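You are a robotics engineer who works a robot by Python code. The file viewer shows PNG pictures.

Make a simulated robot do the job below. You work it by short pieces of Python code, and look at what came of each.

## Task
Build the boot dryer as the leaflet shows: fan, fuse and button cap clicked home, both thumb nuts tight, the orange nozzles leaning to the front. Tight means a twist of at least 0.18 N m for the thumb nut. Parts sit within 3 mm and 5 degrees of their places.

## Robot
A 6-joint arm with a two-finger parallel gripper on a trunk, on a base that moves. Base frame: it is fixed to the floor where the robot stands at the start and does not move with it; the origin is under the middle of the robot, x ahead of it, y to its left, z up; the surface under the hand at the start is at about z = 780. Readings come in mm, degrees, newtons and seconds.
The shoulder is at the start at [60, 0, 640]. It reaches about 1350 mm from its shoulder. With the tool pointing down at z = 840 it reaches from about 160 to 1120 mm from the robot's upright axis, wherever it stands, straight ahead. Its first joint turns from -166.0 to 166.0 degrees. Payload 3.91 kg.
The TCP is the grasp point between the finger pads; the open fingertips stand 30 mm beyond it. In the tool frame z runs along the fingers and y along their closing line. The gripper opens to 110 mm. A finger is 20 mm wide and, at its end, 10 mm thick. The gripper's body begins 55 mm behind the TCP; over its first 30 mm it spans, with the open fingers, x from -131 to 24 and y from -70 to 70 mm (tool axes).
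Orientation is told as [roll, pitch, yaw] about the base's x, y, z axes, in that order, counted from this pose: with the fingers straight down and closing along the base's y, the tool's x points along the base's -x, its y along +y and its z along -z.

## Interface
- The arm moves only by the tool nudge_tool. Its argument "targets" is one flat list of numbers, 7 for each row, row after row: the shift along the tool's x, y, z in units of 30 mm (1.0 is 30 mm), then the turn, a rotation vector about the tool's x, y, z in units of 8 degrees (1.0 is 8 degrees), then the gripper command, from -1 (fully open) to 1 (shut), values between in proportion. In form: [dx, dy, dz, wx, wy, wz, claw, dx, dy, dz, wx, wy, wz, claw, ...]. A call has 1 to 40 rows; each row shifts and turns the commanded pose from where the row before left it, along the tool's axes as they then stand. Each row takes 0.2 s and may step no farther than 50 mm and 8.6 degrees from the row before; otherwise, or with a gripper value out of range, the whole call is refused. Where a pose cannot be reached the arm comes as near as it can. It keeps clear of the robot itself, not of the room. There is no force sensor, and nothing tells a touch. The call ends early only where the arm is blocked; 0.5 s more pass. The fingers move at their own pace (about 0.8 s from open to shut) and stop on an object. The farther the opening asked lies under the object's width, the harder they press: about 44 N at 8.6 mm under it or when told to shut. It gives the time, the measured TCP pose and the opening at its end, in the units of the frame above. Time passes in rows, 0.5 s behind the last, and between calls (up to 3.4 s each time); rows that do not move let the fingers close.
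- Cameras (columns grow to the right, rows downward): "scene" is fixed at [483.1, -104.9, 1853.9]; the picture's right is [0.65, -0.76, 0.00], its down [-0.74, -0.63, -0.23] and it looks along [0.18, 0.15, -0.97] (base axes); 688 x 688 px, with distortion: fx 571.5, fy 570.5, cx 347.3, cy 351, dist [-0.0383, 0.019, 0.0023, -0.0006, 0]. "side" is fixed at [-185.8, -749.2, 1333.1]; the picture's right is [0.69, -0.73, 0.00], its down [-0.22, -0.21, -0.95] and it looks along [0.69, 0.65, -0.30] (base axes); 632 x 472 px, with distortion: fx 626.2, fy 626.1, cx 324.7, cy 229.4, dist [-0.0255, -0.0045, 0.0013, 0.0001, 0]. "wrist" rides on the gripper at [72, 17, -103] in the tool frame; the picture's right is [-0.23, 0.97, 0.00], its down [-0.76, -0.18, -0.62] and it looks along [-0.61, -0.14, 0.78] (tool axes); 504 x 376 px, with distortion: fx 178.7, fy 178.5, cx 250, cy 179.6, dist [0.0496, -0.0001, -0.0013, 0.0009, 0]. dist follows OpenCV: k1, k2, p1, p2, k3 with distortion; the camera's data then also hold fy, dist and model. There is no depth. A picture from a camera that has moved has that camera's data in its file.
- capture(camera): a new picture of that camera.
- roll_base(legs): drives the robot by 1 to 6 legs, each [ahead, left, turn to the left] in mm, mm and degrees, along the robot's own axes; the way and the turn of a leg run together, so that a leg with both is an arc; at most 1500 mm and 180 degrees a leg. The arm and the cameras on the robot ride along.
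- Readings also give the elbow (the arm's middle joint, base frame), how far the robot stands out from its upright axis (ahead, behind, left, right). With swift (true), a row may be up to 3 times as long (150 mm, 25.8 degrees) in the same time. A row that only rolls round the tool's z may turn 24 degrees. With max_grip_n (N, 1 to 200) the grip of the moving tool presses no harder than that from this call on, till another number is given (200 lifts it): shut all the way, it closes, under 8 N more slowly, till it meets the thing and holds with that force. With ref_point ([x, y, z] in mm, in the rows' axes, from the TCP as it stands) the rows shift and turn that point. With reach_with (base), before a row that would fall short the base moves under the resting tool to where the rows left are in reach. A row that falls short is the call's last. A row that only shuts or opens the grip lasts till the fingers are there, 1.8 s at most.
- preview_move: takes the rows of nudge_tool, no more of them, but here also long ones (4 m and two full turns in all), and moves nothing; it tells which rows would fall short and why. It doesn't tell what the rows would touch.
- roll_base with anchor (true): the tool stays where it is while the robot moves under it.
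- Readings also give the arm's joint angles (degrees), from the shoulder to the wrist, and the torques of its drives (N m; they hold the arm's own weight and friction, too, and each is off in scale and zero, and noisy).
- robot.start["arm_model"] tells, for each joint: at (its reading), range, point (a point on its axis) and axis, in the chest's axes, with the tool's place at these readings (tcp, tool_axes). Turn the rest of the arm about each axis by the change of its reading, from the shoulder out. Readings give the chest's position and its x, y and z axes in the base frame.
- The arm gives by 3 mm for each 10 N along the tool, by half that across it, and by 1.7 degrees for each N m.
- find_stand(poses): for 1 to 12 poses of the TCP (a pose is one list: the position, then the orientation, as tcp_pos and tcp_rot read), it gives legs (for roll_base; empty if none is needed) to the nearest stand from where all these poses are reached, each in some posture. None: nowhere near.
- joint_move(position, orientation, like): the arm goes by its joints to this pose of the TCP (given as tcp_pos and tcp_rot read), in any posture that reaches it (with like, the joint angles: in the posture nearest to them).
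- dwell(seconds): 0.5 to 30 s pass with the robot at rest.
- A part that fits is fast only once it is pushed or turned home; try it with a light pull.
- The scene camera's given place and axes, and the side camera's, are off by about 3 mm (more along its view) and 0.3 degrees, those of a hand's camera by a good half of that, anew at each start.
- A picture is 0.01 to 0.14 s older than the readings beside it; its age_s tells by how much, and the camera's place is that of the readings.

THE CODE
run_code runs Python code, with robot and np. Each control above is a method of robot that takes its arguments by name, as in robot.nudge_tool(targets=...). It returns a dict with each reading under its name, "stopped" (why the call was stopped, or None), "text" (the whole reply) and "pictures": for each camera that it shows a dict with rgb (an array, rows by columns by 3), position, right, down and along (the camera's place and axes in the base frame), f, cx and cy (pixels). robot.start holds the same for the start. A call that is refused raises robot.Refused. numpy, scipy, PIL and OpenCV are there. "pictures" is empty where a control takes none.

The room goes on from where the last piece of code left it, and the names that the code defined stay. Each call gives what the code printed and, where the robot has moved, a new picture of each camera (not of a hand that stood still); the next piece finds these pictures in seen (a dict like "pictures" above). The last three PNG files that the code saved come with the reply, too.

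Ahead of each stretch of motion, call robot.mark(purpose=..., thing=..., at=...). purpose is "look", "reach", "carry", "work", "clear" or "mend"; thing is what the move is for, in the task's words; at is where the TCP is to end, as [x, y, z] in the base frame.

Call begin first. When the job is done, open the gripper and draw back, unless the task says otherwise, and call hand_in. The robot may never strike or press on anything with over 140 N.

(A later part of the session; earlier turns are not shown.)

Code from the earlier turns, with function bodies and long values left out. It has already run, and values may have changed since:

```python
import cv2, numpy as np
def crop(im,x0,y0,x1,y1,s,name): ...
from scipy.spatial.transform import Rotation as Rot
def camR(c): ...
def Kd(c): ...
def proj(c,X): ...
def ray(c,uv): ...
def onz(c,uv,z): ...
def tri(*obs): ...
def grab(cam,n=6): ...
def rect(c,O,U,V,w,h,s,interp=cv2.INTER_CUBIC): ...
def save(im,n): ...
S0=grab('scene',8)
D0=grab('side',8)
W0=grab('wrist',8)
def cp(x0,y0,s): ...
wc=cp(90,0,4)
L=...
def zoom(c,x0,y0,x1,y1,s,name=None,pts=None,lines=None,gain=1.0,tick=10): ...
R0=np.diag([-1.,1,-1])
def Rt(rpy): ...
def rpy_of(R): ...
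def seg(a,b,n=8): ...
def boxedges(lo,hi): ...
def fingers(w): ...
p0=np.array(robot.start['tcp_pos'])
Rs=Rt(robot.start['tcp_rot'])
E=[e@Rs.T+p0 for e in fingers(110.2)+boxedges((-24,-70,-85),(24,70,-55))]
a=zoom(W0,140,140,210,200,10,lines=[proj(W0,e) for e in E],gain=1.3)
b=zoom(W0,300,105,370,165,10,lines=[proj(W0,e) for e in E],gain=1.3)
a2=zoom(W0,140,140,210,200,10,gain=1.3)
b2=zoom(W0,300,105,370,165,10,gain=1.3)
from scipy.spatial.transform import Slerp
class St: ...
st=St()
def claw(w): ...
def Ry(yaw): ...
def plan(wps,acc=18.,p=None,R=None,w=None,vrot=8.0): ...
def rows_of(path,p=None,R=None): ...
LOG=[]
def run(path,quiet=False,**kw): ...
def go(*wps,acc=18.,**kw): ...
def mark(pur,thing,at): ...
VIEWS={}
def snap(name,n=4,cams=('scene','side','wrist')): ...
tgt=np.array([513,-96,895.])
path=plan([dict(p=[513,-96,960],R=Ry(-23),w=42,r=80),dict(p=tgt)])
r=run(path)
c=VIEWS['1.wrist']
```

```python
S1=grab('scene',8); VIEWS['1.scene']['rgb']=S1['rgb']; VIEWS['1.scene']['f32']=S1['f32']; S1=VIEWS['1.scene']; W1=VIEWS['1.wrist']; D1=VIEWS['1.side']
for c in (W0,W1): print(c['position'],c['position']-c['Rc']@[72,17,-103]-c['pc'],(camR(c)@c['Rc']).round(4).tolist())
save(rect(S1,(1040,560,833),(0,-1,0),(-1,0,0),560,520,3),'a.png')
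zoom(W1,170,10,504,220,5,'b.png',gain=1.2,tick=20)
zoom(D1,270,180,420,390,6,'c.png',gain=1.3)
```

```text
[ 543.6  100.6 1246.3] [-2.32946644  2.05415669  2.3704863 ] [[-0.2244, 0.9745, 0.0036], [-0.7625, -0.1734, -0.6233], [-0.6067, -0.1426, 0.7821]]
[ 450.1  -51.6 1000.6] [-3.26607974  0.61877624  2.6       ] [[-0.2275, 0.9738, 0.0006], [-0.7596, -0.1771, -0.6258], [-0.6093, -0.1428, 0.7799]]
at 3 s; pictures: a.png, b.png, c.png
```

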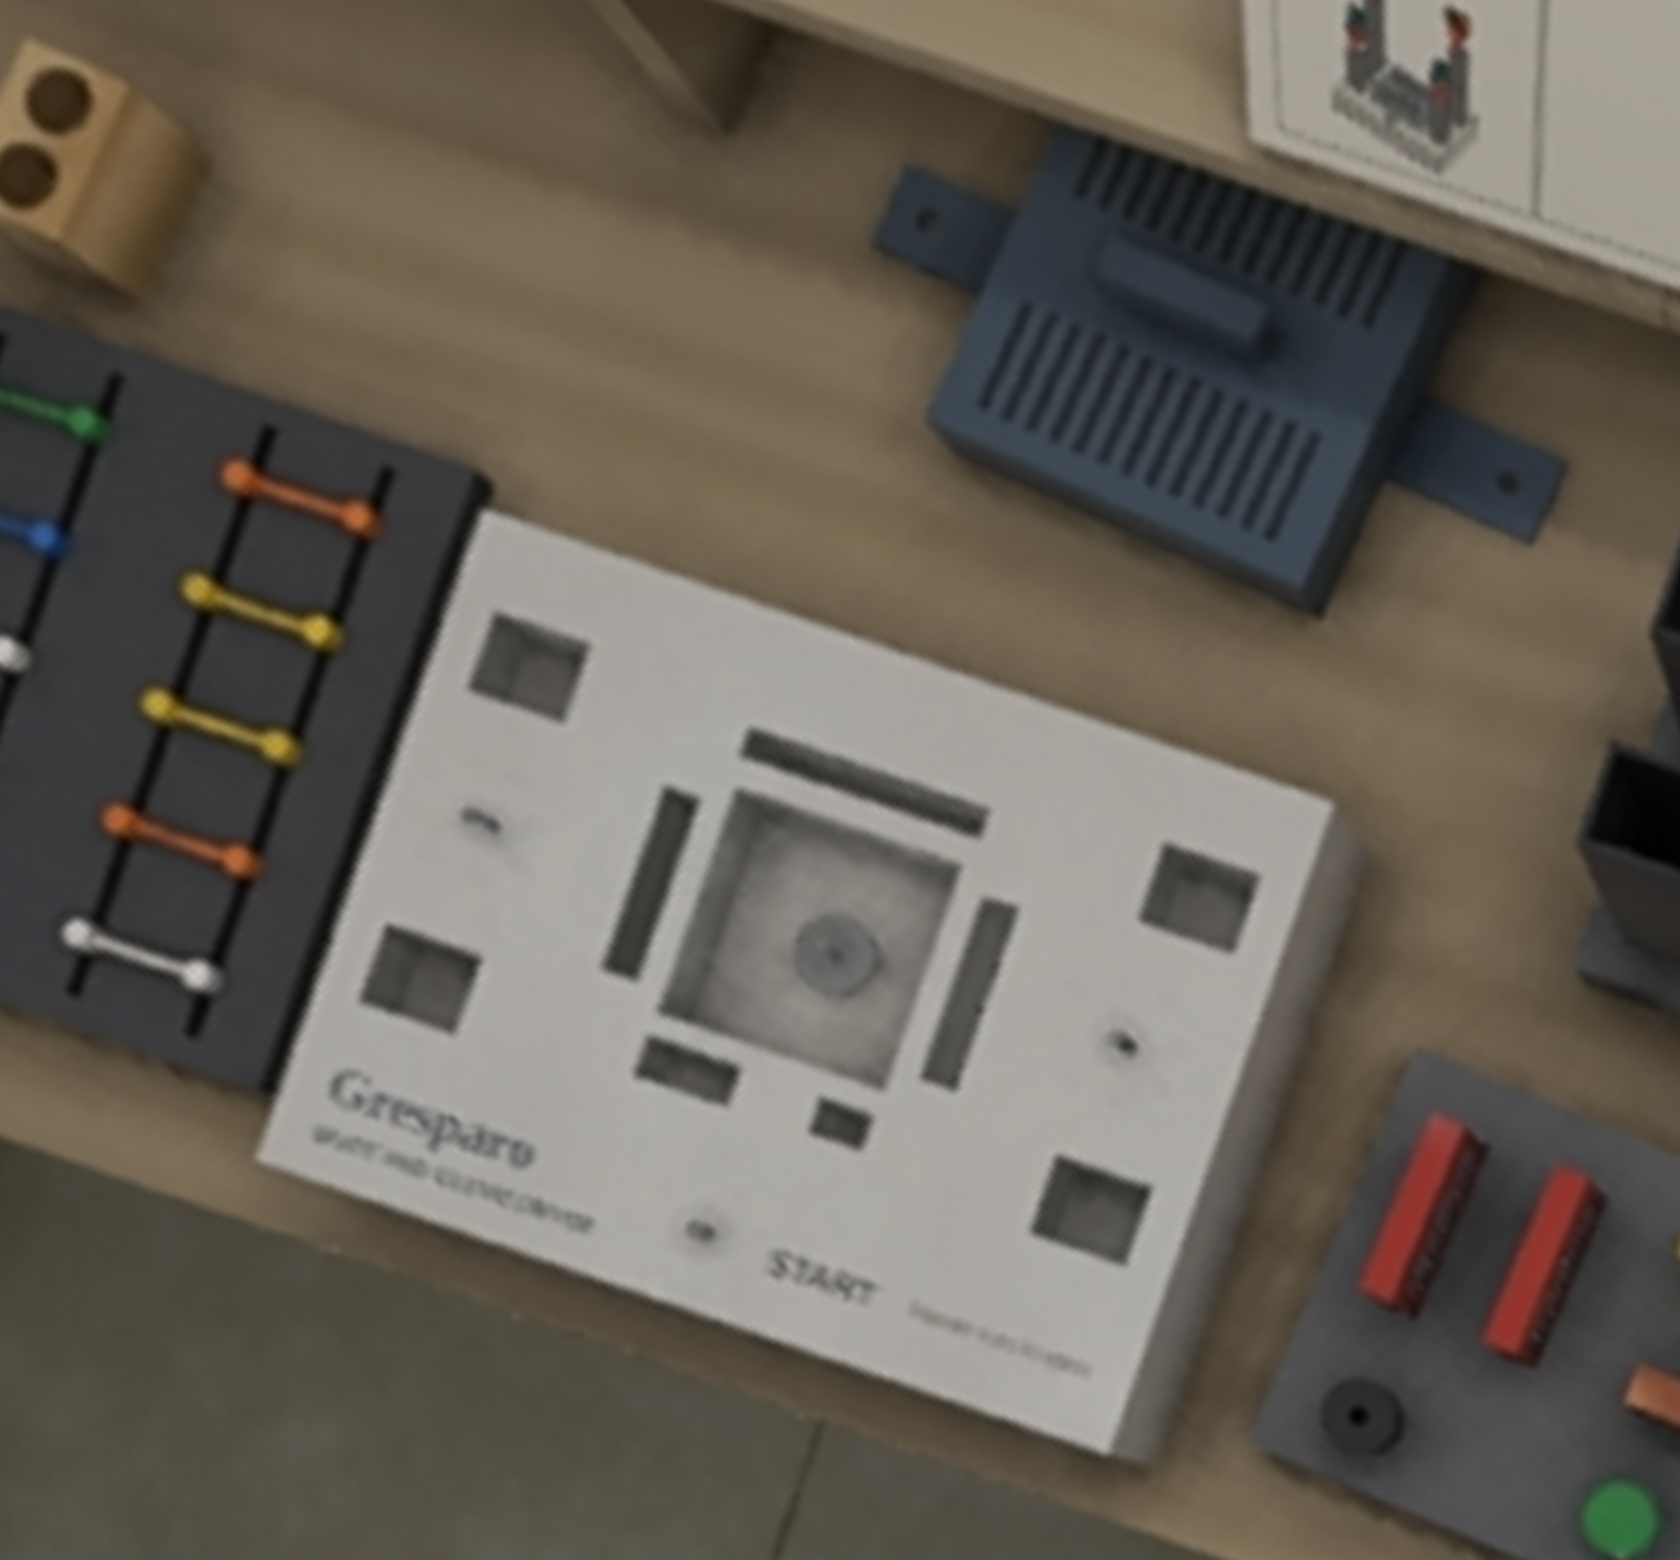

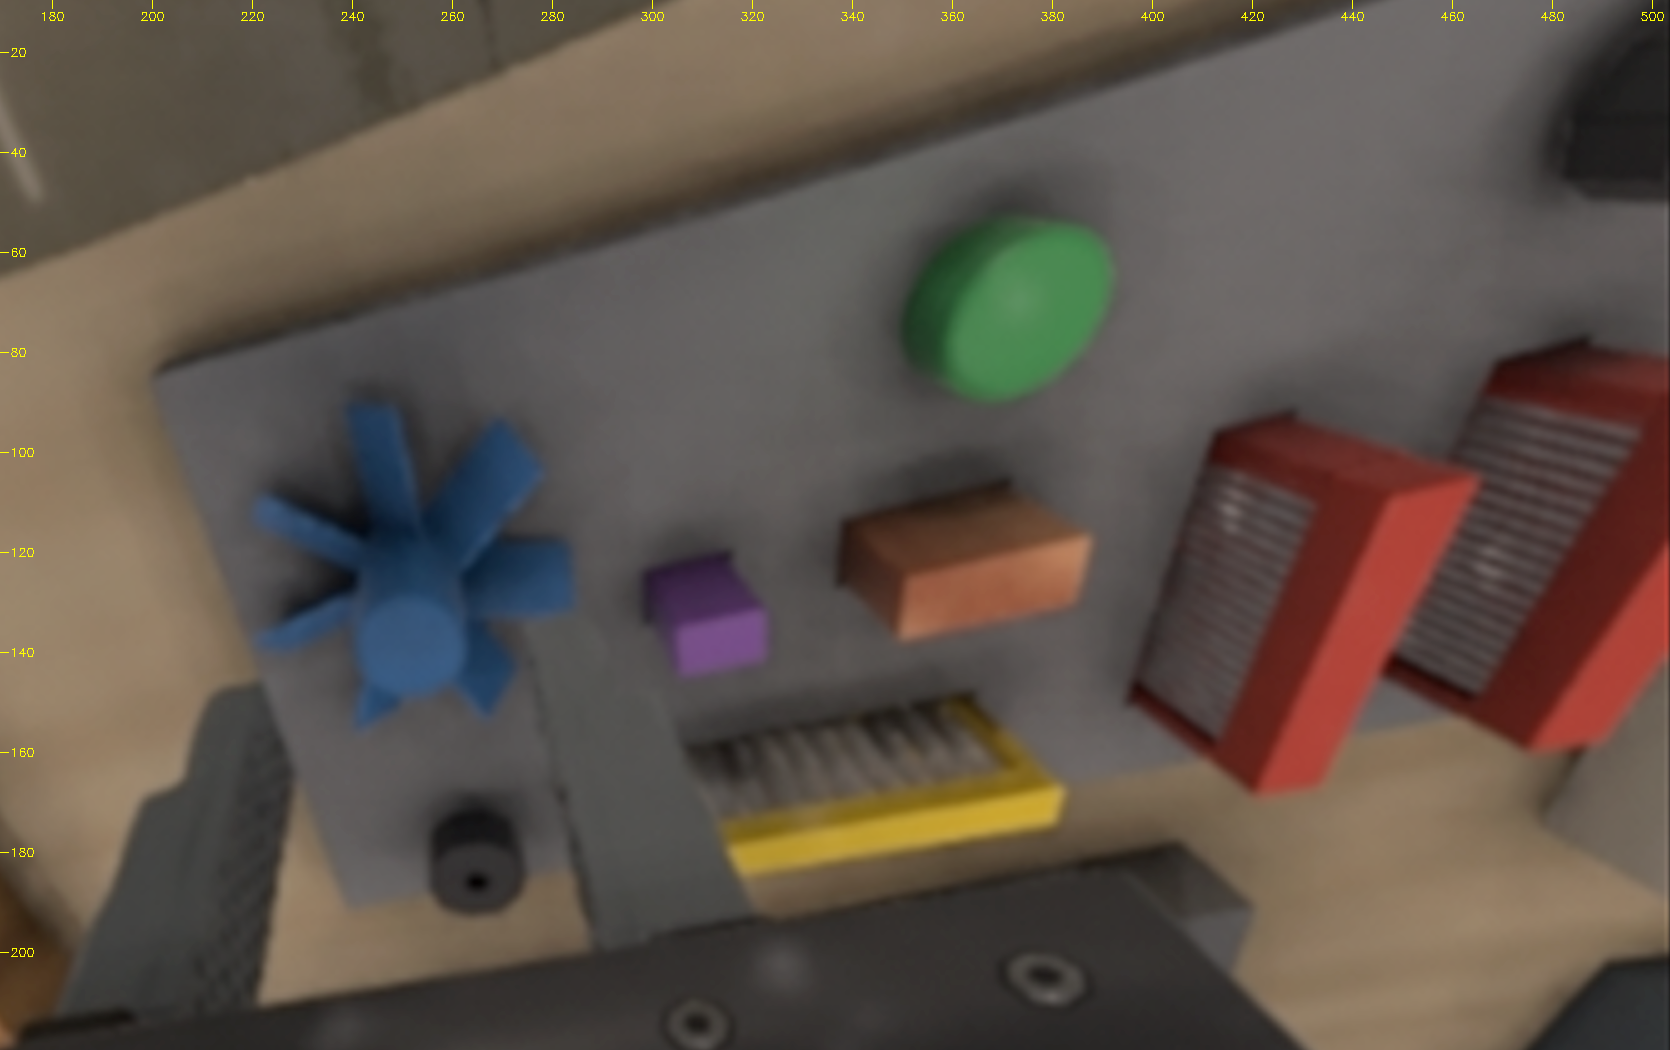

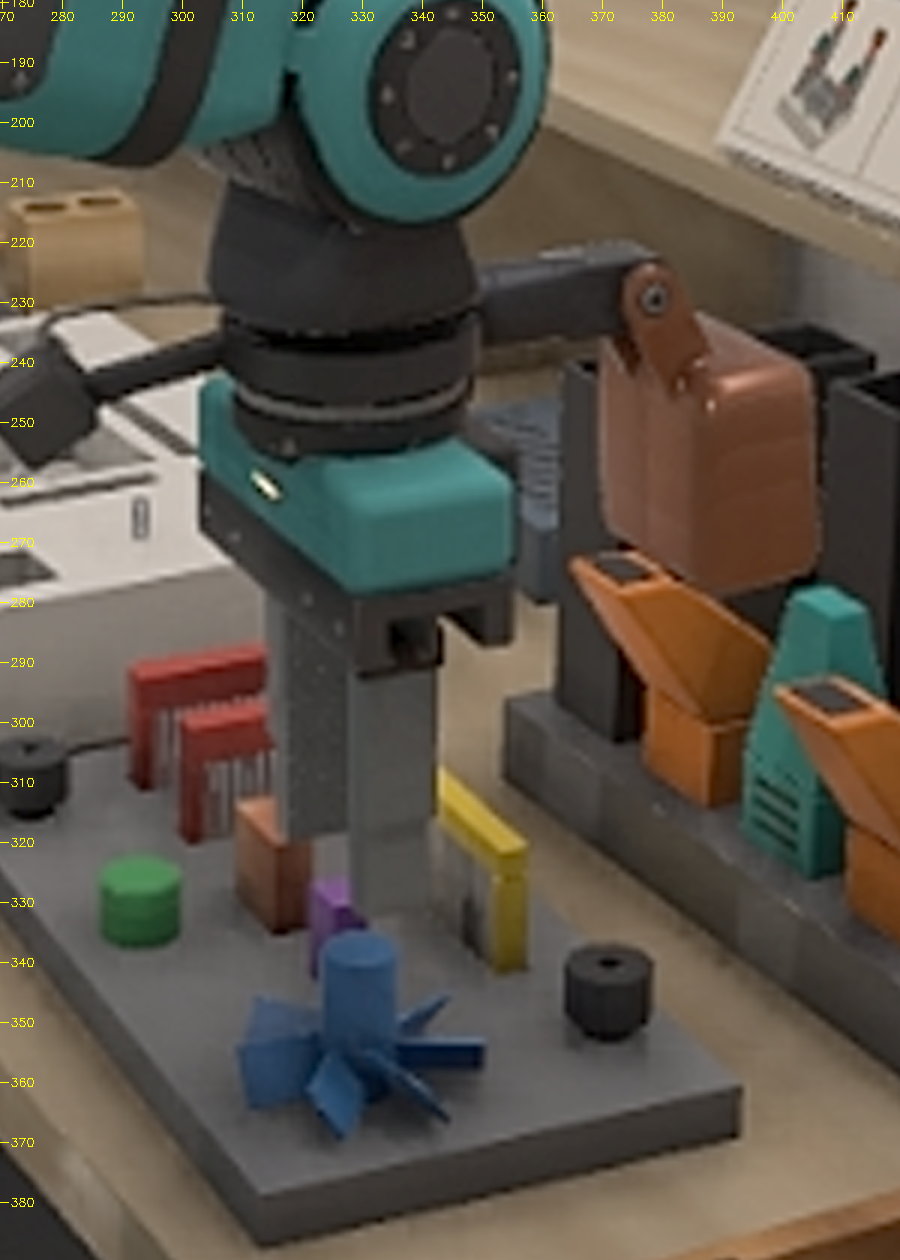

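```python
from scipy.optimize import least_squares
from scipy.ndimage import map_coordinates, gaussian_filter
def Rz(d): 
    c,s=np.cos(np.radians(d)),np.sin(np.radians(d)); return np.array([[c,-s,0],[s,c,0],[0,0,1.]])
def rv(v): return cv2.Rodrigues(np.radians(np.array(v,float)))[0]
Z={}  # parameters
def setp(o,**k):
    for a,b in k.items(): Z[o+'.'+a]=float(b)
def G(o,names): return [Z[o+'.'+a] for a in names.split()]
def lin(a,b,n,m=.12):
    a=np.array(a,float);b=np.array(b,float);t=np.linspace(m,1-m,n)[:,None];return a+(b-a)*t,np.tile((b-a)/np.linalg.norm(b-a),(n,1))
def rectE(ca,cb,ha,hb,z,na,nb,m=.15):
    return [lin((ca-ha,cb+s*hb,z),(ca+ha,cb+s*hb,z),na,m) for s in(-1,1)]+[lin((ca+s*ha,cb-hb,z),(ca+s*ha,cb+hb,z),nb,m) for s in(-1,1)]
def vertE(ca,cb,ha,hb,z0,z1,n): return [lin((ca+s*ha,cb+t*hb,z0),(ca+s*ha,cb+t*hb,z1),n) for s in(-1,1) for t in(-1,1)]
def circE(ca,cb,r,z,n=24):
    t=np.arange(n)*2*np.pi/n;return [(np.c_[ca+r*np.cos(t),cb+r*np.sin(t),np.full(n,z)],np.c_[-np.sin(t),np.cos(t),0*t])]
def silE(ca,cb,r,z0,z1,cl,n=5):
    d=cl[:2]-[ca,cb];D=np.linalg.norm(d);a=np.arctan2(d[1],d[0]);b=np.arccos(min(r/D,1))
    return [lin((ca+r*np.cos(a+s*b),cb+r*np.sin(a+s*b),z0),(ca+r*np.cos(a+s*b),cb+r*np.sin(a+s*b),z1),n) for s in(-1,1)]
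# shapes: f(name, cam in local) -> edges ; solids in local: ('b',lo,hi) or ('c',a,b,r,z0,z1)
def e_base(o,cl):
    g=lambda s:G(o,s)
    a0,a1,hb,h=g('a0 a1 hb h');E=rectE((a0+a1)/2,0,(a1-a0)/2,hb,0,20,24,.05)+vertE((a0+a1)/2,0,(a1-a0)/2,hb,-h,0,4)
    w,=g('well');E+=rectE(0,0,w,w,0,8,8)
    b,l,t=g('Hb Hl Ht')
    for s in(-1,1):E+=rectE(0,s*b,l,t,0,6,1,.15)[:2]+[lin((u*l,s*b-1,0),(u*l,s*b+1,0),2) for u in(-1,1)]
    a,l,t=g('Fa Fl Ft');E+=rectE(a,0,t,l,0,1,7)[2:]+[lin((a-1,u*l,0),(a+1,u*l,0),2) for u in(-1,1)]
    E+=rectE(*g('Ta Tb Tha Thb'),0,2,4,.3)+rectE(*g('Ua Ub Uha Uhb'),0,2,2,.35)
    af,ar,b,s_=g('Sf Sr Sb Ss')
    for a in(af,ar):
        for s in(-1,1):E+=rectE(a,s*b,s_,s_,0,4,4,.22)
    return E
def s_base(o):
    a0,a1,hb,h=G(o,'a0 a1 hb h');return [('b',(a0,-hb,-h),(a1,hb,0))]
def e_box(o,cl):
    ha,hb,h=G(SH[o],'ha hb h');na=int(np.clip(NOM[SH[o]][0]/4,2,14));nb=int(np.clip(NOM[SH[o]][1]/4,2,14))
    E=rectE(0,0,ha,hb,0,na,nb,.2 if min(na,nb)>3 else .3)
    if NOM[SH[o]][2]>15:E+=vertE(0,0,ha,hb,-h,0,int(np.clip(NOM[SH[o]][2]/8,4,10)))
    return E
def s_box(o):
    ha,hb,h=G(SH[o],'ha hb h');return [('b',(-ha,-hb,-h),(ha,hb,0))]
def e_cyl(o,cl):
    r,h=G(SH[o],'r h');return circE(0,0,r,0)+silE(0,0,r,-h,0,cl)
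def s_cyl(o):
    r,h=G(SH[o],'r h');return [('c',0,0,r,-h,0)]
OBJ={};SH={};NOM={};ALIVE={}
def addobj(o,ef,sf,x,y,z,yaw,shape=None,views=None):
    OBJ[o]=(ef,sf);SH[o]=shape or o;setp(o,x=x,y=y,z=z,yaw=yaw,rx=0,ry=0);ALIVE[o]=[0,1e9]
def shape_box(n,ha,hb,h): setp(n,ha=ha,hb=hb,h=h);NOM[n]=(ha,hb,h)
def pose(o):
    x,y,z,yaw,rx,ry=G(o,'x y z yaw rx ry');R=Rz(yaw)
    if rx or ry:R=R@rv((rx,ry,0))
    return np.array([x,y,z]),R
# base numbers from the rectified picture
pt=lambda X,Y:np.array([1040-Y/3,560-X/3,833.])
Bo=pt(811,939.5);loc=lambda X,Y:(Rz(-19).T@(pt(X,Y)-Bo))[:2].round(1)
for n_,q in dict(outer=[(484,511),(1111,1455)],HL=[(667,788),(636,980)],HR=[(985,899),(957,1091)],F=[(752,729),(979,837)],T=[(650,1037),(729,1106)],U=[(821,1098),(863,1150)],SrL=[(495,614),(565,722)],SfR=[(1057,1156),(1127,1265)],studs=[(495,825),(1127,1045),(707,1233)]).items(): print(n_,[loc(*a) for a in q])
```

```text
outer [array([ 99.6, 149.6]), array([-129.9, -150.5])]
HL [array([32.1, 61.8]), array([-31.8,  50.8])]
HR [array([ 31.6, -50.4]), array([-31.9, -62.5])]
F [array([59.9, 41.4]), array([ 50.5, -41.8])]
T [array([-48.2,  40.2]), array([-61.4,   7.8])]
U [array([-48.9, -20.4]), array([-60.7, -39.2])]
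SrL [array([ 68.3, 134.9]), array([ 41.9, 101.1])]
SfR [array([ -41.5, -101. ]), array([ -68.3, -134.9])]
studs [array([  1.8, 112. ]), array([   1., -111.]), array([-103.8,    0.9])]
at 3 s; pictures: none, as the robot has not moved
```

```python
addobj('B',e_base,s_base,*Bo,-19)
setp('B',a0=-130,a1=100,hb=150,h=56,well=39.5,Hb=56.3,Hl=32,Ht=5.7,Fa=55,Fl=41.6,Ft=4.8,Ta=-55,Tb=24,Tha=6.6,Thb=16.2,Ua=-55,Ub=-30,Uha=6,Uhb=9.4,Sf=-55,Sr=55,Sb=118,Sha=13.3,Shb=17)
def e_base(o,cl):
    g=lambda s:G(o,s)
    a0,a1,hb,h=g('a0 a1 hb h');E=rectE((a0+a1)/2,0,(a1-a0)/2,hb,0,20,24,.05)+vertE((a0+a1)/2,0,(a1-a0)/2,hb,-h,0,4)
    w,=g('well');E+=rectE(0,0,w,w,0,8,8)
    b,l,t=g('Hb Hl Ht')
    for s in(-1,1):E+=rectE(0,s*b,l,t,0,6,1,.15)[:2]+[lin((u*l,s*b-1,0),(u*l,s*b+1,0),2) for u in(-1,1)]
    a,l,t=g('Fa Fl Ft');E+=rectE(a,0,t,l,0,1,7)[2:]+[lin((a-1,u*l,0),(a+1,u*l,0),2) for u in(-1,1)]
    E+=rectE(*g('Ta Tb Tha Thb'),0,2,4,.35)+rectE(*g('Ua Ub Uha Uhb'),0,2,2,.38)
    af,ar,b,sa_,sb_=g('Sf Sr Sb Sha Shb')
    for a in(af,ar):
        for s in(-1,1):E+=rectE(a,s*b,sa_,sb_,0,4,4,.22)
    return E
OBJ['B']=(e_base,s_base)
shape_box('T1',74,143,14);addobj('T1',e_box,s_box,576.7,-12.4,791,-23.2)
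shape_box('heat',31,5,41);addobj('h1',e_box,s_box,622.4,45,832,-23.2,'heat');addobj('h2',e_box,s_box,639,85.5,832,-23.2,'heat')
shape_box('filt',4,41,41);addobj('filt',e_box,s_box,613.4,-44.5,832,-23.2)
shape_box('brown',6,15.5,31);addobj('brown',e_box,s_box,576.3,-1.4,822,-23.2)
shape_box('fuse',5.5,8.5,30);addobj('fuse',e_box,s_box,557,-47.2,821,-23.2)
setp('fan',r=10,h=24);addobj('fan',e_cyl,s_cyl,513.3,-96.5,837,0)
setp('cap',r=12.5,h=16);addobj('cap',e_cyl,s_cyl,536.6,18.8,812,0)
setp('nut',r=12.5,h=15);addobj('nA',e_cyl,s_cyl,572,108.2,814,0,'nut');addobj('nB',e_cyl,s_cyl,587,-127.2,814,0,'nut')
shape_box('tube',16.5,20,120)
for n_,(x,y) in dict(t1=(733,-247),t2=(752.5,-192),t3=(771.7,-137),t4=(791,-82.2),t5=(810.1,-27.4),t6=(745.7,-5.6)).items(): addobj(n_,e_box,s_box,x,y,929.5,-19.3,'tube')
for k in('scene','side','wrist'): setp('c'+k,x=0,y=0,z=0,rx=0,ry=0,rz=0)
MR=np.mean([camR(c)@c['R'] for c in(W0,W1)],0);u_,_,v_=np.linalg.svd(MR);MR=u_@v_;MP=np.array([72,17,-103.])
def vidx(c): return float(c['name'].split('_')[0])
def tcp_of(c):
    k='v'+c['name']
    if k+'.x' not in Z: setp(k,x=0,y=0,z=0,rx=0,ry=0,rz=0)
    d=G(k,'x y z rx ry rz');return c['p']+d[:3],rv(d[3:])@c['R']
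def cam(c):
    k=c['kind'];d=G('c'+k,'x y z rx ry rz');o=dict(c)
    if k=='wrist':
        p,R=tcp_of(c);o['position']=p+R@(MP+d[:3]);M=rv(d[3:])@MR@R.T
    else:
        u_,_,v_=np.linalg.svd(camR(c));o['position']=c['position']+d[:3];M=rv(d[3:])@u_@v_
    o['right'],o['down'],o['along']=M;return o
setp('fin',hx=10,tip=30,dw=0)
def e_fing(w):
    hx,tip,dw=G('fin','hx tip dw');E=[]
    for s in(-1,1):
        y=s*(w/2+dw);E+=[lin((-hx,y,tip),(hx,y,tip),5,.2),lin((-hx,y,-25),(-hx,y,tip),8,.08),lin((hx,y,-25),(hx,y,tip),8,.08),lin((hx,y,tip),(hx,y+s*8,tip),2,.35)]
    return E
AM=robot.start['arm_model']
def armpts(q):
    pts=[np.array(p,float) for p in AM['point']]+[np.array(AM['tcp'])];ax=[np.array(a,float) for a in AM['axis']]
    for i in range(7):
        if i==2:continue
        Rm=rv(ax[i]/np.linalg.norm(ax[i])*(q[i]-AM['at'][i]))
        for j in range(i+1,8):
            pts[j]=pts[i]+Rm@(pts[j]-pts[i])
            if j<7:ax[j]=Rm@ax[j]
    return np.array(pts)+[64,0,637]
def handsol(w): return [('b',(-25,-54,-100),(25,54,-55)),('c',0,0,42,-165,-100),('b',(-133,-40,-122),(-85,40,-55)),('b',(-105,-18,-152),(0,18,-120))]+[('b',(-10,w/2,-55),(10,w/2+10,30)),('b',(-10,w/2,-55),(10,w/2+15,3)),('b',(-10,-w/2-10,-55),(10,-w/2,30)),('b',(-10,-w/2-15,-55),(10,-w/2,3))]
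def hit(sol,C,X,pad=0):
    D=X-C;L=np.linalg.norm(D,axis=1);D=D/L[:,None];D=np.where(abs(D)<1e-9,1e-9,D)
    if sol[0]=='b':
        t0=(np.array(sol[1])-pad-C)/D;t1=(np.array(sol[2])+pad-C)/D;tn=np.minimum(t0,t1).max(1);tf=np.maximum(t0,t1).min(1)
    else:
        _,a,b,r,z0,z1=sol;o=C[:2]-[a,b];A=(D[:,:2]**2).sum(1);Bq=D[:,:2]@o;dis=Bq**2-A*(o@o-(r+pad)**2);s=np.sqrt(np.maximum(dis,0))
        ta=(z0-pad-C[2])/D[:,2];tb=(z1+pad-C[2])/D[:,2];tn=np.maximum((-Bq-s)/A,np.minimum(ta,tb));tf=np.minimum((-Bq+s)/A,np.maximum(ta,tb));tf=np.where(dis>0,tf,-1)
    return (tn<tf)&(tf>0)&(tn<L-1e-3)
def alive(o,c): return ALIVE[o][0]<=vidx(c)<=ALIVE[o][1]
HELD=set()
def wpose(o,c):
    p,R=pose(o)
    if o in HELD:
        tp,tR=tcp_of(c);return tp+tR@R0@p,tR@R0@R
    return p,R
def visible(c,cc,X,me):
    C=cc['position'];ok=np.ones(len(X),bool);pad={'wrist':2.5,'scene':4,'side':4}[c['kind']]
    for o in OBJ:
        if not alive(o,c):continue
        p,R=wpose(o,c)
        for s in OBJ[o][1](o):
            if o==me: ok&=~hit(s,R.T@(C-p),(X-p)@R,-.3)
            else:
                inside=hit(s,R.T@(C-p),(X-p)@R,pad);ok&=~inside
    p,R=tcp_of(c)
    for s in handsol(c['w']): ok&=~hit(s,R.T@(C-p),(X-p)@R,-.7 if me=='fin' else (2. if c['kind']=='wrist' else 4))
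    if c['kind']!='wrist':
        ok&=~hit(('b',(30,-5,-145),(103,40,-92)),R.T@(C-p),(X-p)@R,3)
        A=armpts(c['q']);D=X-C;L=np.linalg.norm(D,axis=1);D=D/L[:,None]
        for i,j,r in((1,3,100),(3,4,90),(4,5,80),(5,6,68)):
            for q in np.linspace(A[i],A[j],14):
                t=D@(q-C);ok&=~((np.linalg.norm(q-C-t[:,None]*D,axis=1)<r)&(t<L))
    return ok
def samples(o,c,cc):
    if o=='fin': p,R=tcp_of(c);E=e_fing(c['w'])
    else: p,R=wpose(o,c);E=OBJ[o][0](o,R.T@(cc['position']-p))
    return np.vstack([e[0] for e in E])@R.T+p,np.vstack([e[1] for e in E])@R.T
def measure(o,c,rng=2.,thr=3.):
    cc=cam(c);X,T=samples(o,c,cc);fr=((X-cc['position'])@cc['along'])>.3*np.linalg.norm(X-cc['position'],axis=1)
    u=proj(cc,X);t=proj(cc,X+T*.3)-u;tl=np.linalg.norm(t,axis=1);t/=tl[:,None]+1e-12;n=np.c_[-t[:,1],t[:,0]];H,W=c['rgb'].shape[:2]
    ok=fr&(u[:,0]>5)&(u[:,0]<W-6)&(u[:,1]>5)&(u[:,1]<H-6)&visible(c,cc,X,o)
    sc_=cc['f']/np.linalg.norm(X-cc['position'],axis=1);ok&=tl/.3>.2*sc_
    I=np.where(ok)[0]
    if not len(I):return None
    if 'gx' not in c:
        f=c['f32'];c['gx']=[gaussian_filter(f[...,k],.7,order=(0,1)) for k in range(3)];c['gy']=[gaussian_filter(f[...,k],.7,order=(1,0)) for k in range(3)]
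        from scipy.ndimage import spline_filter
        c['gx']=[spline_filter(g,3,output=np.float32) for g in c['gx']];c['gy']=[spline_filter(g,3,output=np.float32) for g in c['gy']]
    s=np.arange(-rng-.2,rng+.21,.1);g=np.zeros((len(I),len(s),3));gt=np.zeros((len(I),len(s),3))
    for dt in(-.8,0,.8):
        Q=u[I,None]+n[I,None]*s[None,:,None]+t[I,None]*dt
        for k in range(3):
            gx=map_coordinates(c['gx'][k],[Q[...,1],Q[...,0]],order=3,prefilter=False);gy=map_coordinates(c['gy'][k],[Q[...,1],Q[...,0]],order=3,prefilter=False)
            g[...,k]+=(gx*n[I,0:1]+gy*n[I,1:2])/3;gt[...,k]+=(gx*t[I,0:1]+gy*t[I,1:2])/3
    m=np.linalg.norm(g,axis=2);mt=np.linalg.norm(gt,axis=2)
    pk=np.zeros_like(m,bool);pk[:,1:-1]=(m[:,1:-1]>m[:,:-2])&(m[:,1:-1]>=m[:,2:])
    score=np.where(pk,m*np.exp(-.5*(s/(rng*.7))**2),0);j=np.clip(score.argmax(1),1,len(s)-2);ar=np.arange(len(I))
    a,b,d=m[ar,j-1],m[ar,j],m[ar,j+1];off=s[j]+.1*np.clip(.5*(a-d)/(a-2*b+d-1e-9),-1,1)
    good=(score.max(1)>0)&(b>thr)&(mt[ar,j]<.4*b)
    if not good.any():return None
    I=I[good];return dict(o=o,c=c,I=I,n=n[I],u=u[I]+n[I]*off[good,None],w=np.clip(b[good]/15,.25,1))
def resid(m):
    cc=cam(m['c']);X,_=samples(m['o'],m['c'],cc);return ((proj(cc,X[m['I']])-m['u'])*m['n']).sum(1)
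PRI={}
def prior(k,mu,sg): PRI[k]=(mu,sg)
for k,(sp,sr) in dict(scene=(3.5,.3),side=(3.5,.3),wrist=(2.,.25)).items():
    for a in'xyz':prior(f'c{k}.{a}',0,sp);prior(f'c{k}.r{a}',0,sr)
prior('fin.hx',10,.2);prior('fin.tip',30,.3);prior('fin.dw',0,.2)
def deps(m,k):
    h=k.split('.')[0];c=m['c'];o=m['o']
    return h==o or h==SH.get(o) or h=='c'+c['kind'] or (h=='v'+c['name'] and(c['kind']=='wrist' or o=='fin' or o in HELD))
TIES=[] # (function of Z -> residual in sigmas)
def solve(pairs,free,rngs=(3,2,1.2,1.2),sig=.35,verbose=True,extra=()):
    for _,c in pairs: tcp_of(c)
    for rng in rngs:
        Ms=[m for m in(measure(o,c,rng) for o,c in pairs) if m];z0={k:Z[k] for k in free}
        for it in range(3):
            r0=[resid(m) for m in Ms];off=np.r_[0,np.cumsum([len(r) for r in r0])];J=np.zeros((off[-1],len(free)))
            ties=list(TIES)+list(extra);tf=lambda:np.concatenate([np.atleast_1d(f()) for f in ties]) if ties else np.zeros(0)
            t0=tf();Jt=np.zeros((len(t0),len(free)))
            for j,k in enumerate(free):
                Z[k]+=.01
                for i,m in enumerate(Ms):
                    if deps(m,k):J[off[i]:off[i+1],j]=(resid(m)-r0[i])/.01
                Jt[:,j]=(tf()-t0)/.01
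                Z[k]-=.01
            r=np.concatenate(r0);w=np.concatenate([m['w'] for m in Ms])/sig/np.sqrt(1+(r/(.25*rng))**2)
            A=(J*w[:,None]).T@(J*w[:,None])+Jt.T@Jt;b=(J*w[:,None]).T@(r*w)+Jt.T@t0
            for j,k in enumerate(free):
                if k[0]=='v' and k not in PRI: mu,sg=0,(.15 if '.r' in k else .7)
                else: mu,sg=PRI.get(k,(z0[k],4.))
                A[j,j]+=1/sg**2;b[j]+=(Z[k]-mu)/sg**2
            d=-np.linalg.solve(A,b)
            for j,k in enumerate(free):Z[k]+=d[j]
    sd=dict(zip(free,np.sqrt(np.diag(np.linalg.inv(A)))))
    if verbose:
        by={}
        for m in Ms:by.setdefault(m['c']['name']+'.'+m['c']['kind'],[]).append(resid(m))
        print({k:(len(np.concatenate(v)),round(float(np.median(abs(np.concatenate(v)))*1.48),2)) for k,v in by.items()})
        out={}
        for k in free:out.setdefault(k.split('.')[0],[]).append('%s=%.2f(%.2f)'%(k.split('.')[1],Z[k],sd[k]))
        for k,v in out.items():print(k,' '.join(v))
    solve.Ms=Ms;return sd
def F(o,s):return [o+'.'+a for a in s.split()]
def show(c,box,s,name=None,objs=None,gain=1.2,meas=True):
    cc=cam(c);z=zoom(c,*box,s,gain=gain)
    for o in(objs or [o for o in OBJ if alive(o,c)]+['fin']):
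        X,T=samples(o,c,cc);ok=visible(c,cc,X,o)&(((X-cc['position'])@cc['along'])>10);X=X[ok];T=T[ok]
        if not len(X):continue
        u=proj(cc,X);t=proj(cc,X+T*.3)-u;t/=np.linalg.norm(t,axis=1)[:,None]+1e-9;u=(u-box[:2]+.5)*s-.5
        for a,b in zip(u-t*3,u+t*3):
            if abs(a).max()<1e4:cv2.line(z,tuple(int(v) for v in a*16),tuple(int(v) for v in b*16),(0,255,0),1,cv2.LINE_AA,4)
    if name:save(z,name)
    return z
# coarse start for the cameras from the clicked points
keys=[k for k in L if k not in('red2',)];X0=np.array([tri(*L[k])[0] for k in keys]);ck=[f'c{k}.{a}' for k in('scene','side') for a in'x y z rx ry rz'.split()]
def f_(x):
    for k,v in zip(ck,x):Z[k]=v
    X=x[12:].reshape(-1,3);cs={id(c):cam(c) for c in(S0,D0,W0)};r=[(proj(cs[id(c)],X[i])[0]-uv)/.5 for i,k in enumerate(keys) for c,uv in L[k]]
    return np.r_[np.concatenate(r),[Z[k]/PRI[k][1] for k in ck]]
sol=least_squares(f_,np.r_[np.zeros(12),X0.ravel()],loss='soft_l1');f_(sol.x);print(sol.x[:12].round(2),np.std(sol.fun)*.5)
XX=dict(zip(keys,sol.x[12:].reshape(-1,3)))
for k,v in XX.items():print(k,v.round(1))
for o,k in dict(fan='fan top',cap='green top',nA='nutA top',nB='nutB top',fuse='purple',brown='brown',filt='yellow',h1='red1',t1='t1',t2='t2',t3='t3',t4='t4',t5='t5',t6='t6').items():setp(o,x=XX[k][0],y=XX[k][1],z=XX[k][2])
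setp('h2',x=Z['h1.x']+17.3,y=Z['h1.y']+40.4,z=Z['h1.z'])
c_=(XX['tray BR']+XX['tray FL'])/2;setp('T1',x=c_[0],y=c_[1],z=c_[2])
c_=(XX['stud R']+XX['stud L'])/2;setp('B',x=c_[0],y=c_[1],z=c_[2])
show(S1,(170,150,540,520),4,'a.png');show(D0,(190,215,510,395),5,'b.png');show(W1,(170,10,504,220),5,'c.png')
```

```text
[ 0.25 -1.09  1.34 -0.05 -0.28  0.17  1.94 -0.23  1.02 -0.11  0.1  -0.04] 0.25252802516507156
fan top [515.7 -97.3 839.6]
green top [538.6  17.3 815.1]
nutA top [573.6 106.1 817.8]
nutB top [ 589.2 -127.9  817.7]
purple [559.1 -48.2 823.9]
brown [578.2  -2.7 825.8]
yellow [615.1 -45.5 835.3]
red1 [624.   43.3 835.9]
tray FR [ 456.1 -116.7  793.4]
tray BR [ 592.  -175.5  794.6]
tray FL [565.7 147.3 795.2]
teal1 [ 671.7 -224.8  891.4]
teal2 [ 709.2 -115.7  891.5]
or1 [ 651.2 -157.7  891. ]
or2 [689.  -47.5 891.1]
t1 [ 734.9 -247.6  932.9]
t2 [ 755.  -192.8  932.7]
t3 [ 773.3 -138.3  932.7]
t4 [792.8 -83.4 931.8]
t5 [810.7 -28.6 932.5]
t6 [746.4  -6.9 933.3]
base FR [559.3 184.4 839.2]
base FL [657.6 470.3 838.4]
base BR [775.6 110.8 838.7]
base BL [876.  397.  837.7]
stud R [695.8 180.4 838.5]
stud L [766.3 389.8 839.7]
stud B [632.6 319.4 839. ]
at 3 s; pictures: a.png, b.png, c.png
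```

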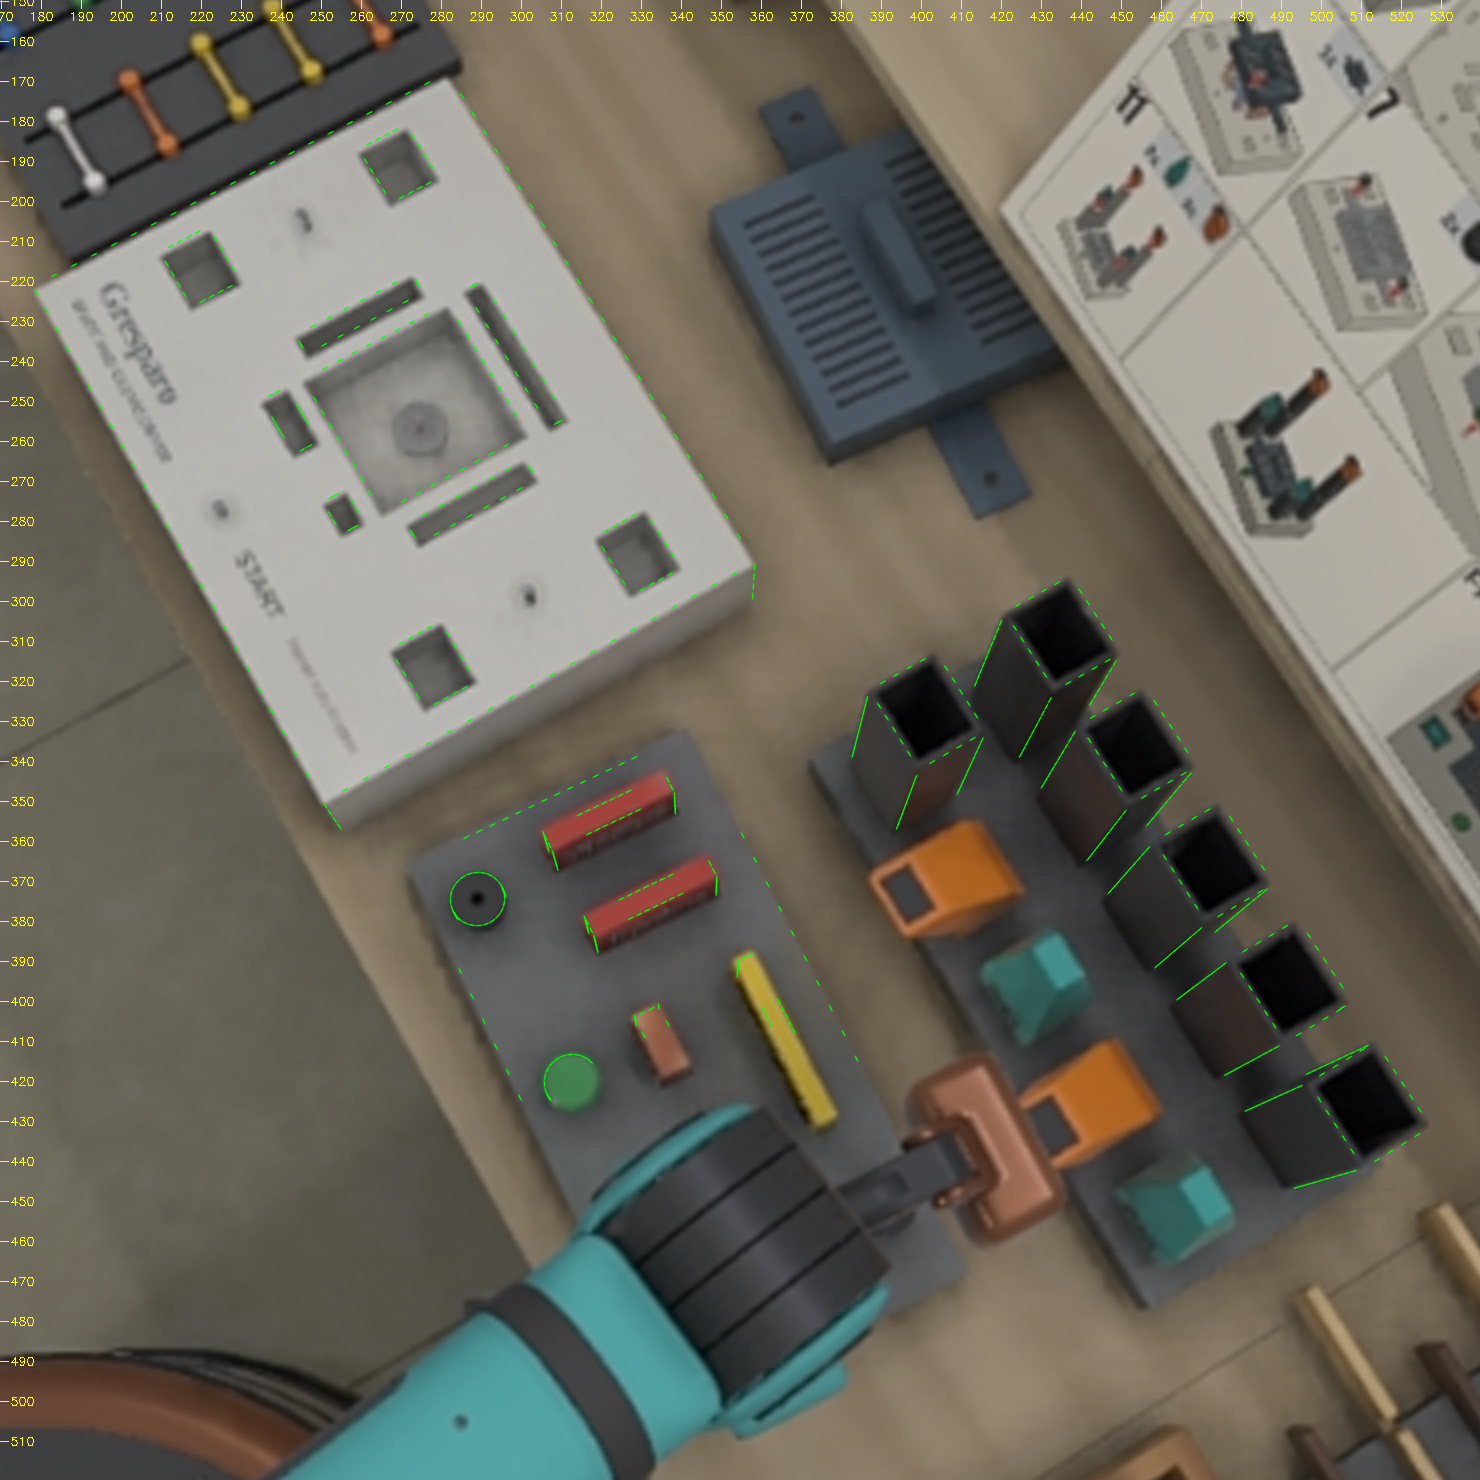

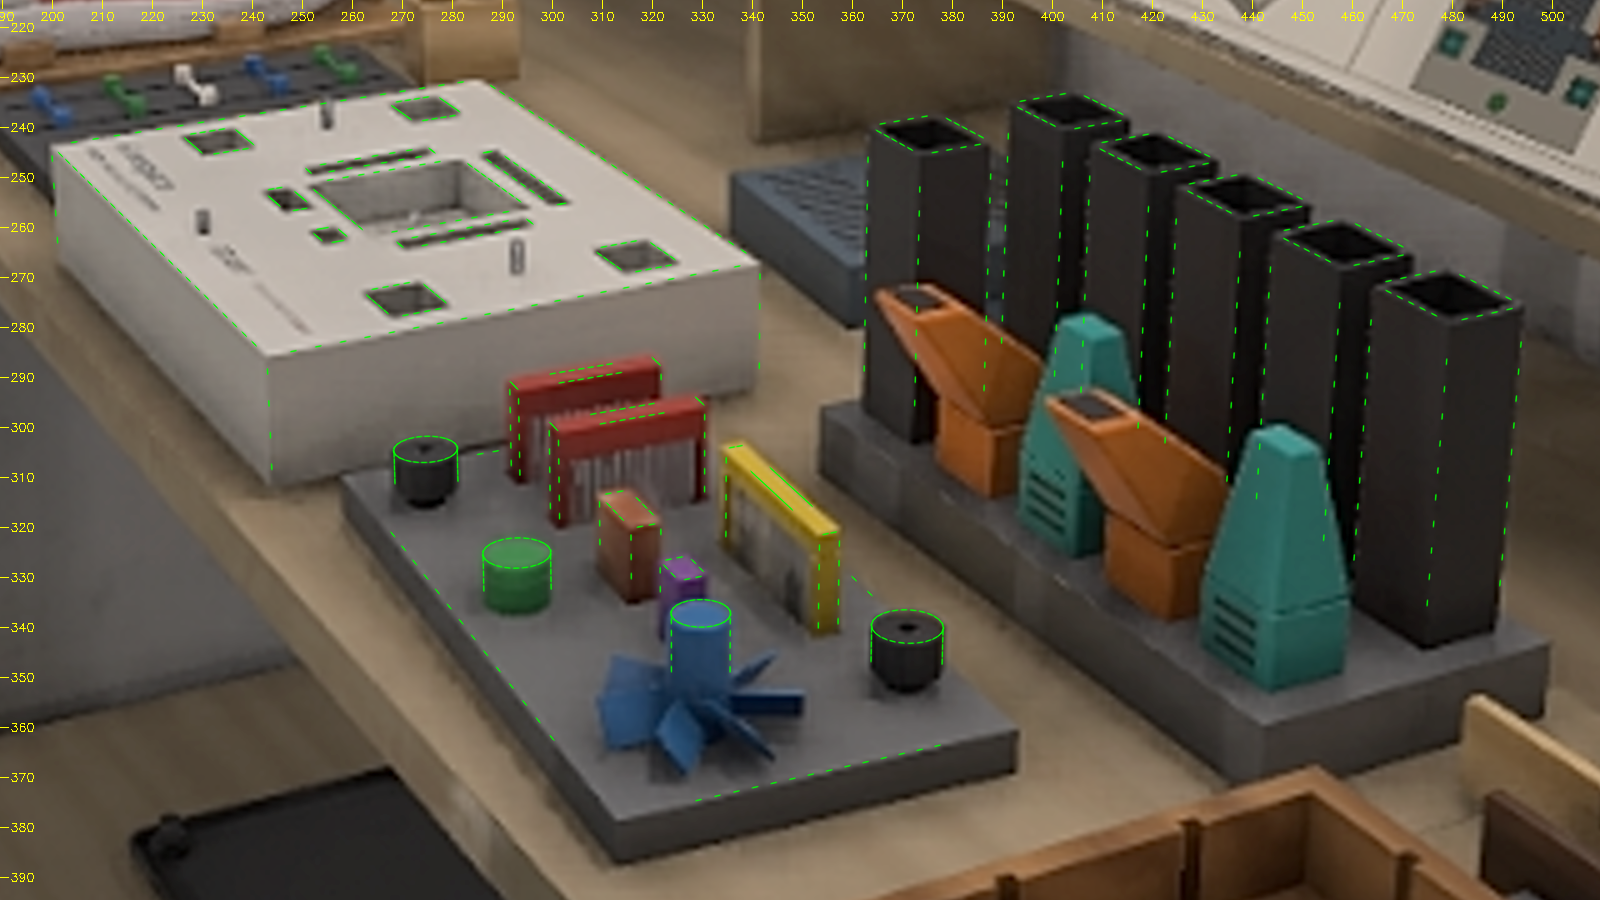

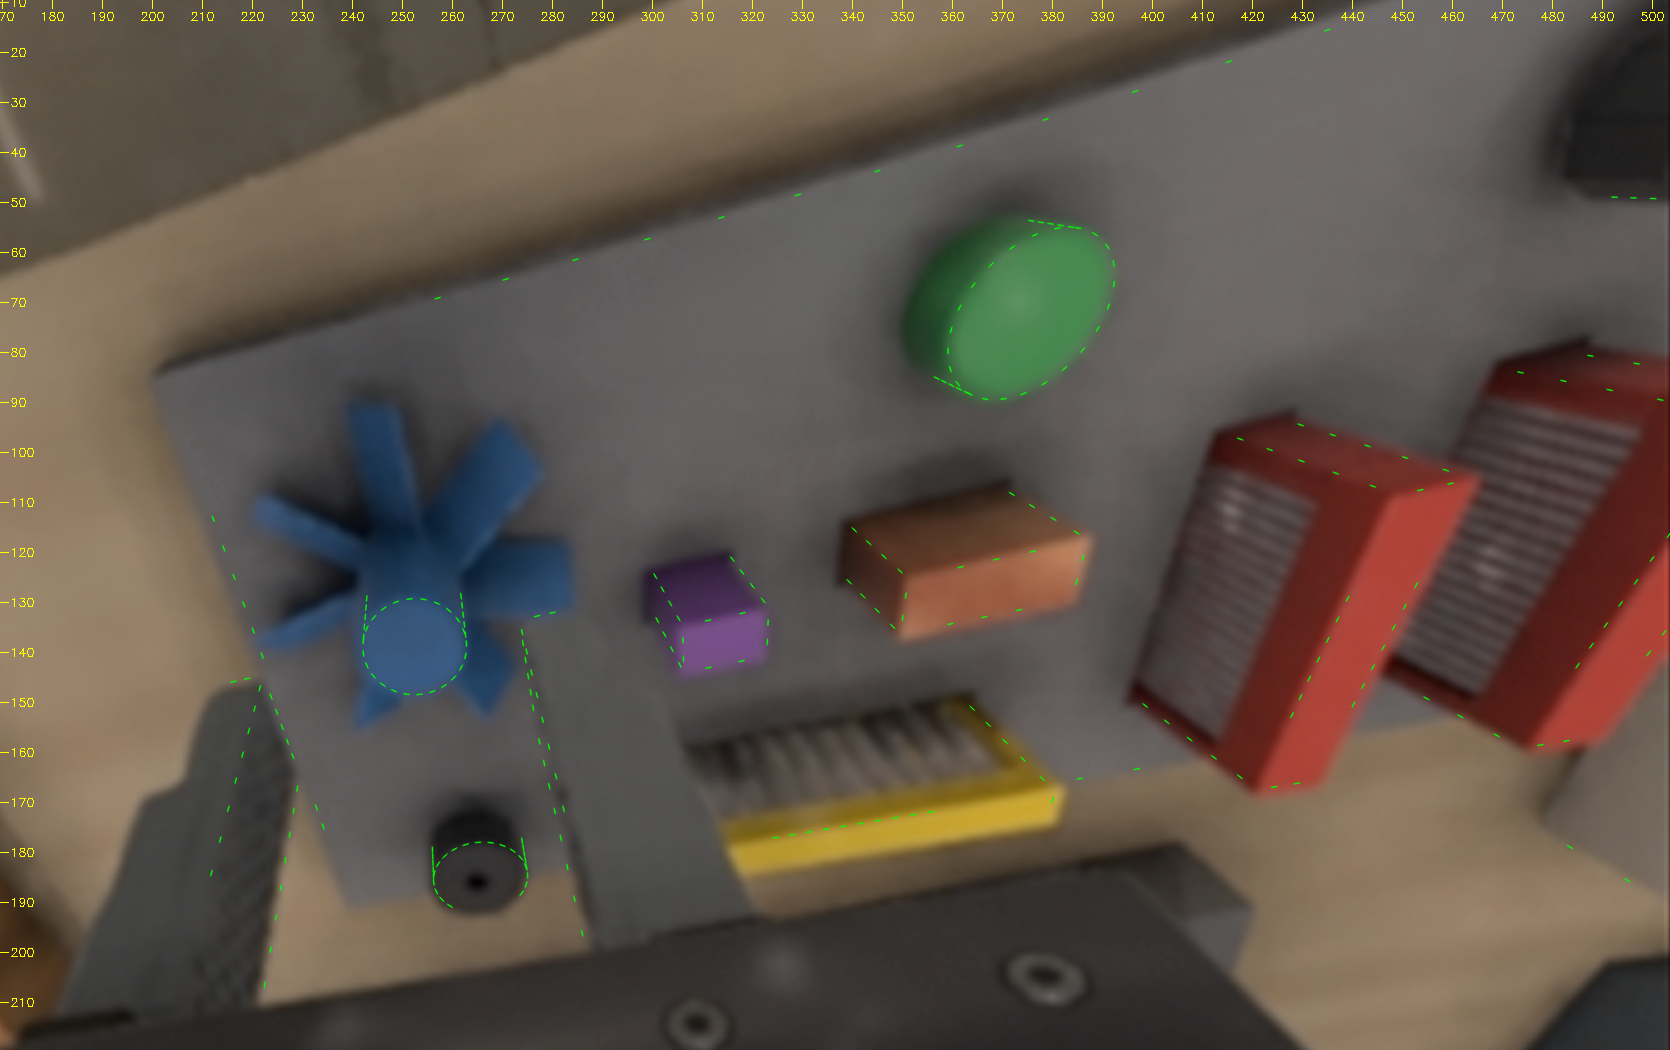

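```python
from scipy.spatial import ConvexHull
_hit=hit
def hit(sol,C,X,pad=0):
    if sol[0]!='h':return _hit(sol,C,X,pad)
    eq=ConvexHull(sol[1]).equations;D=X-C;L=np.linalg.norm(D,axis=1);D=D/L[:,None]
    den=D@eq[:,:3].T;den=np.where(abs(den)<1e-9,1e-9,den);t=-(eq[:,:3]@C+eq[:,3]-pad)/den
    tn=np.where(den<0,t,-1e9).max(1);tf=np.where(den>0,t,1e9).min(1);return (tn<tf)&(tf>0)&(tn<L-1e-3)
def rectM(ca,cb,ha,hb,z,na,nb,mm=3.):
    return [lin((ca-ha,cb+s*hb,z),(ca+ha,cb+s*hb,z),na,min(mm/2/ha,.45)) for s in(-1,1)]+[lin((ca+s*ha,cb-hb,z),(ca+s*ha,cb+hb,z),nb,min(mm/2/hb,.45)) for s in(-1,1)]
def e_box(o,cl):
    ha,hb,h=G(SH[o],'ha hb h');N=NOM[SH[o]];na=int(np.clip(N[0]/3,2,16));nb=int(np.clip(N[1]/3,2,16))
    E=rectM(0,0,ha,hb,0,na,nb,3.5)
    if N[2]>15:E+=vertE(0,0,ha,hb,-h,0,int(np.clip(N[2]/8,4,10)))
    return E
for o in OBJ:
    if OBJ[o][1] is s_box:OBJ[o]=(e_box,s_box)
def e_tube(o,cl):
    ha,hb,h,ia,ib=G('tube','ha hb h ia ib');return rectM(0,0,ha,hb,0,4,5,5)+vertE(0,0,ha,hb,-h,0,12)+rectM(0,0,ia,ib,0,4,5,4)
setp('tube',ia=13.3,ib=17,ha=16,hb=20)
TU=['t1','t2','t3','t4','t5','t6']
for o in TU:OBJ[o]=(e_tube,s_box)
# nozzles: origin at the underside of the collar
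def noz_pts(o):
    ha,hb,h1,h2,ta,tb,off=G(SH[o],'ha hb h1 h2 ta tb off')
    S=[(-1,-1),(-1,1),(1,1),(1,-1)]
    return [np.array([(s*ha,t*hb,0) for s,t in S]),np.array([(s*ha,t*hb,h1) for s,t in S]),np.array([(off+s*ta,t*tb,h2) for s,t in S])]
def e_noz(o,cl):
    A,B_,C=noz_pts(o);E=[]
    for i in range(4):E+=[lin(A[i],B_[i],3,.2),lin(B_[i],C[i],6,.12),lin(C[i],C[(i+1)%4],3,.27),lin(B_[i],B_[(i+1)%4],3,.2),lin(A[i],A[(i+1)%4],3,.2)]
    return E
def s_noz(o):
    A,B_,C=noz_pts(o);return [('h',np.vstack([A,B_])),('h',np.vstack([B_,C]))]
setp('teal',ha=16,hb=20,h1=25,h2=83,ta=7,tb=10,off=0);setp('oran',ha=16,hb=20,h1=27,h2=83,ta=10,tb=15,off=-40)
for o,k in(('g1','teal1'),('g2','teal2')):addobj(o,e_noz,s_noz,XX[k][0],XX[k][1],808.5,-19.3,'teal')
for o,k in(('o1','or1'),('o2','or2')):addobj(o,e_noz,s_noz,XX[k][0]+39*.944,XX[k][1]-39*.33,808.5,-19.3,'oran')
shape_box('T2',57,147,27);c_=(XX['t3']*.5+XX['teal2']*.5);addobj('T2',e_box,s_box,c_[0],c_[1],808.5,-19.3)
cS,cD,cW0,cW1=cam(S1),cam(D0),cam(W0),cam(W1)
zs=cp(170,150,4);zd=cp(190,215,5);ze=cp(300,150,9)
print('cover FL top',tri((cS,zs(712,212)),(cD,ze(327,899)),(cW0,wc(951,690))),'FR top',tri((cS,zs(826,441)),(cD,ze(540,1065))),'FR bot',tri((cS,zs(832,466)),(cD,ze(540,1175))))
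print('earR',tri((cS,zs(990,479)),(cW0,wc(698,710))),'earL',onz(cS,zs(797,118),784),onz(cS,zs(990,479),784))
print('T2 FR',tri((cS,zs(1146,1308)),(cD,zd(1267,722))),'FL',tri((cS,zs(810,757)),(cD,zd(820,407))))
print('handle',tri((cS,zs(896,252)),(cW0,wc(845,768))))
for z in(945,950,955):print('shelf top',z,onz(cS,[zs(840,0),zs(1480,880)],z).round(1),onz(cD,[ze(0,178),ze(1260,720)],z).round(1))
zoom(S1,335,160,445,290,11,'a.png',gain=1.5);zoom(W0,250,150,350,215,14,'b.png',gain=1.5);show(D0,(330,220,510,380),8,'c.png',gain=1.5)
```

```text
cover FL top (array([911.9, 252.3, 809.4]), [2.6, 1.7, 3.9]) FR top (array([857.7, 129.7, 809. ]), [2.1, 2.1]) FR bot (array([858.5, 127. , 779. ]), [0.0, 0.0])
earR (array([904. ,  61.8, 781.6]), [0.0, 0.0]) earL [[995.01234249 264.77597529 784.        ]] [[903.11786694  61.48455755 784.        ]]
T2 FR (array([ 631.6, -246.9,  807.8]), [2.3, 2.3]) FL (array([728.3,  33.7, 808.2]), [0.5, 0.5])
handle (array([948.7, 165.5, 829.7]), [1.0, 1.0])
shelf top 945 [[ 976.6  232.8  945. ]
 [ 835.  -225.7  945. ]] [[1083.1  554.2  945. ]
 [ 868.6  -76.9  945. ]]
shelf top 950 [[ 973.9  230.9  950. ]
 [ 833.1 -225.1  950. ]] [[1066.9  537.5  950. ]
 [ 855.   -85.5  950. ]]
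shelf top 955 [[ 971.2  229.1  955. ]
 [ 831.1 -224.4  955. ]] [[1050.6  520.7  955. ]
 [ 841.5  -94.1  955. ]]
at 3 s; pictures: a.png, b.png, c.png
```

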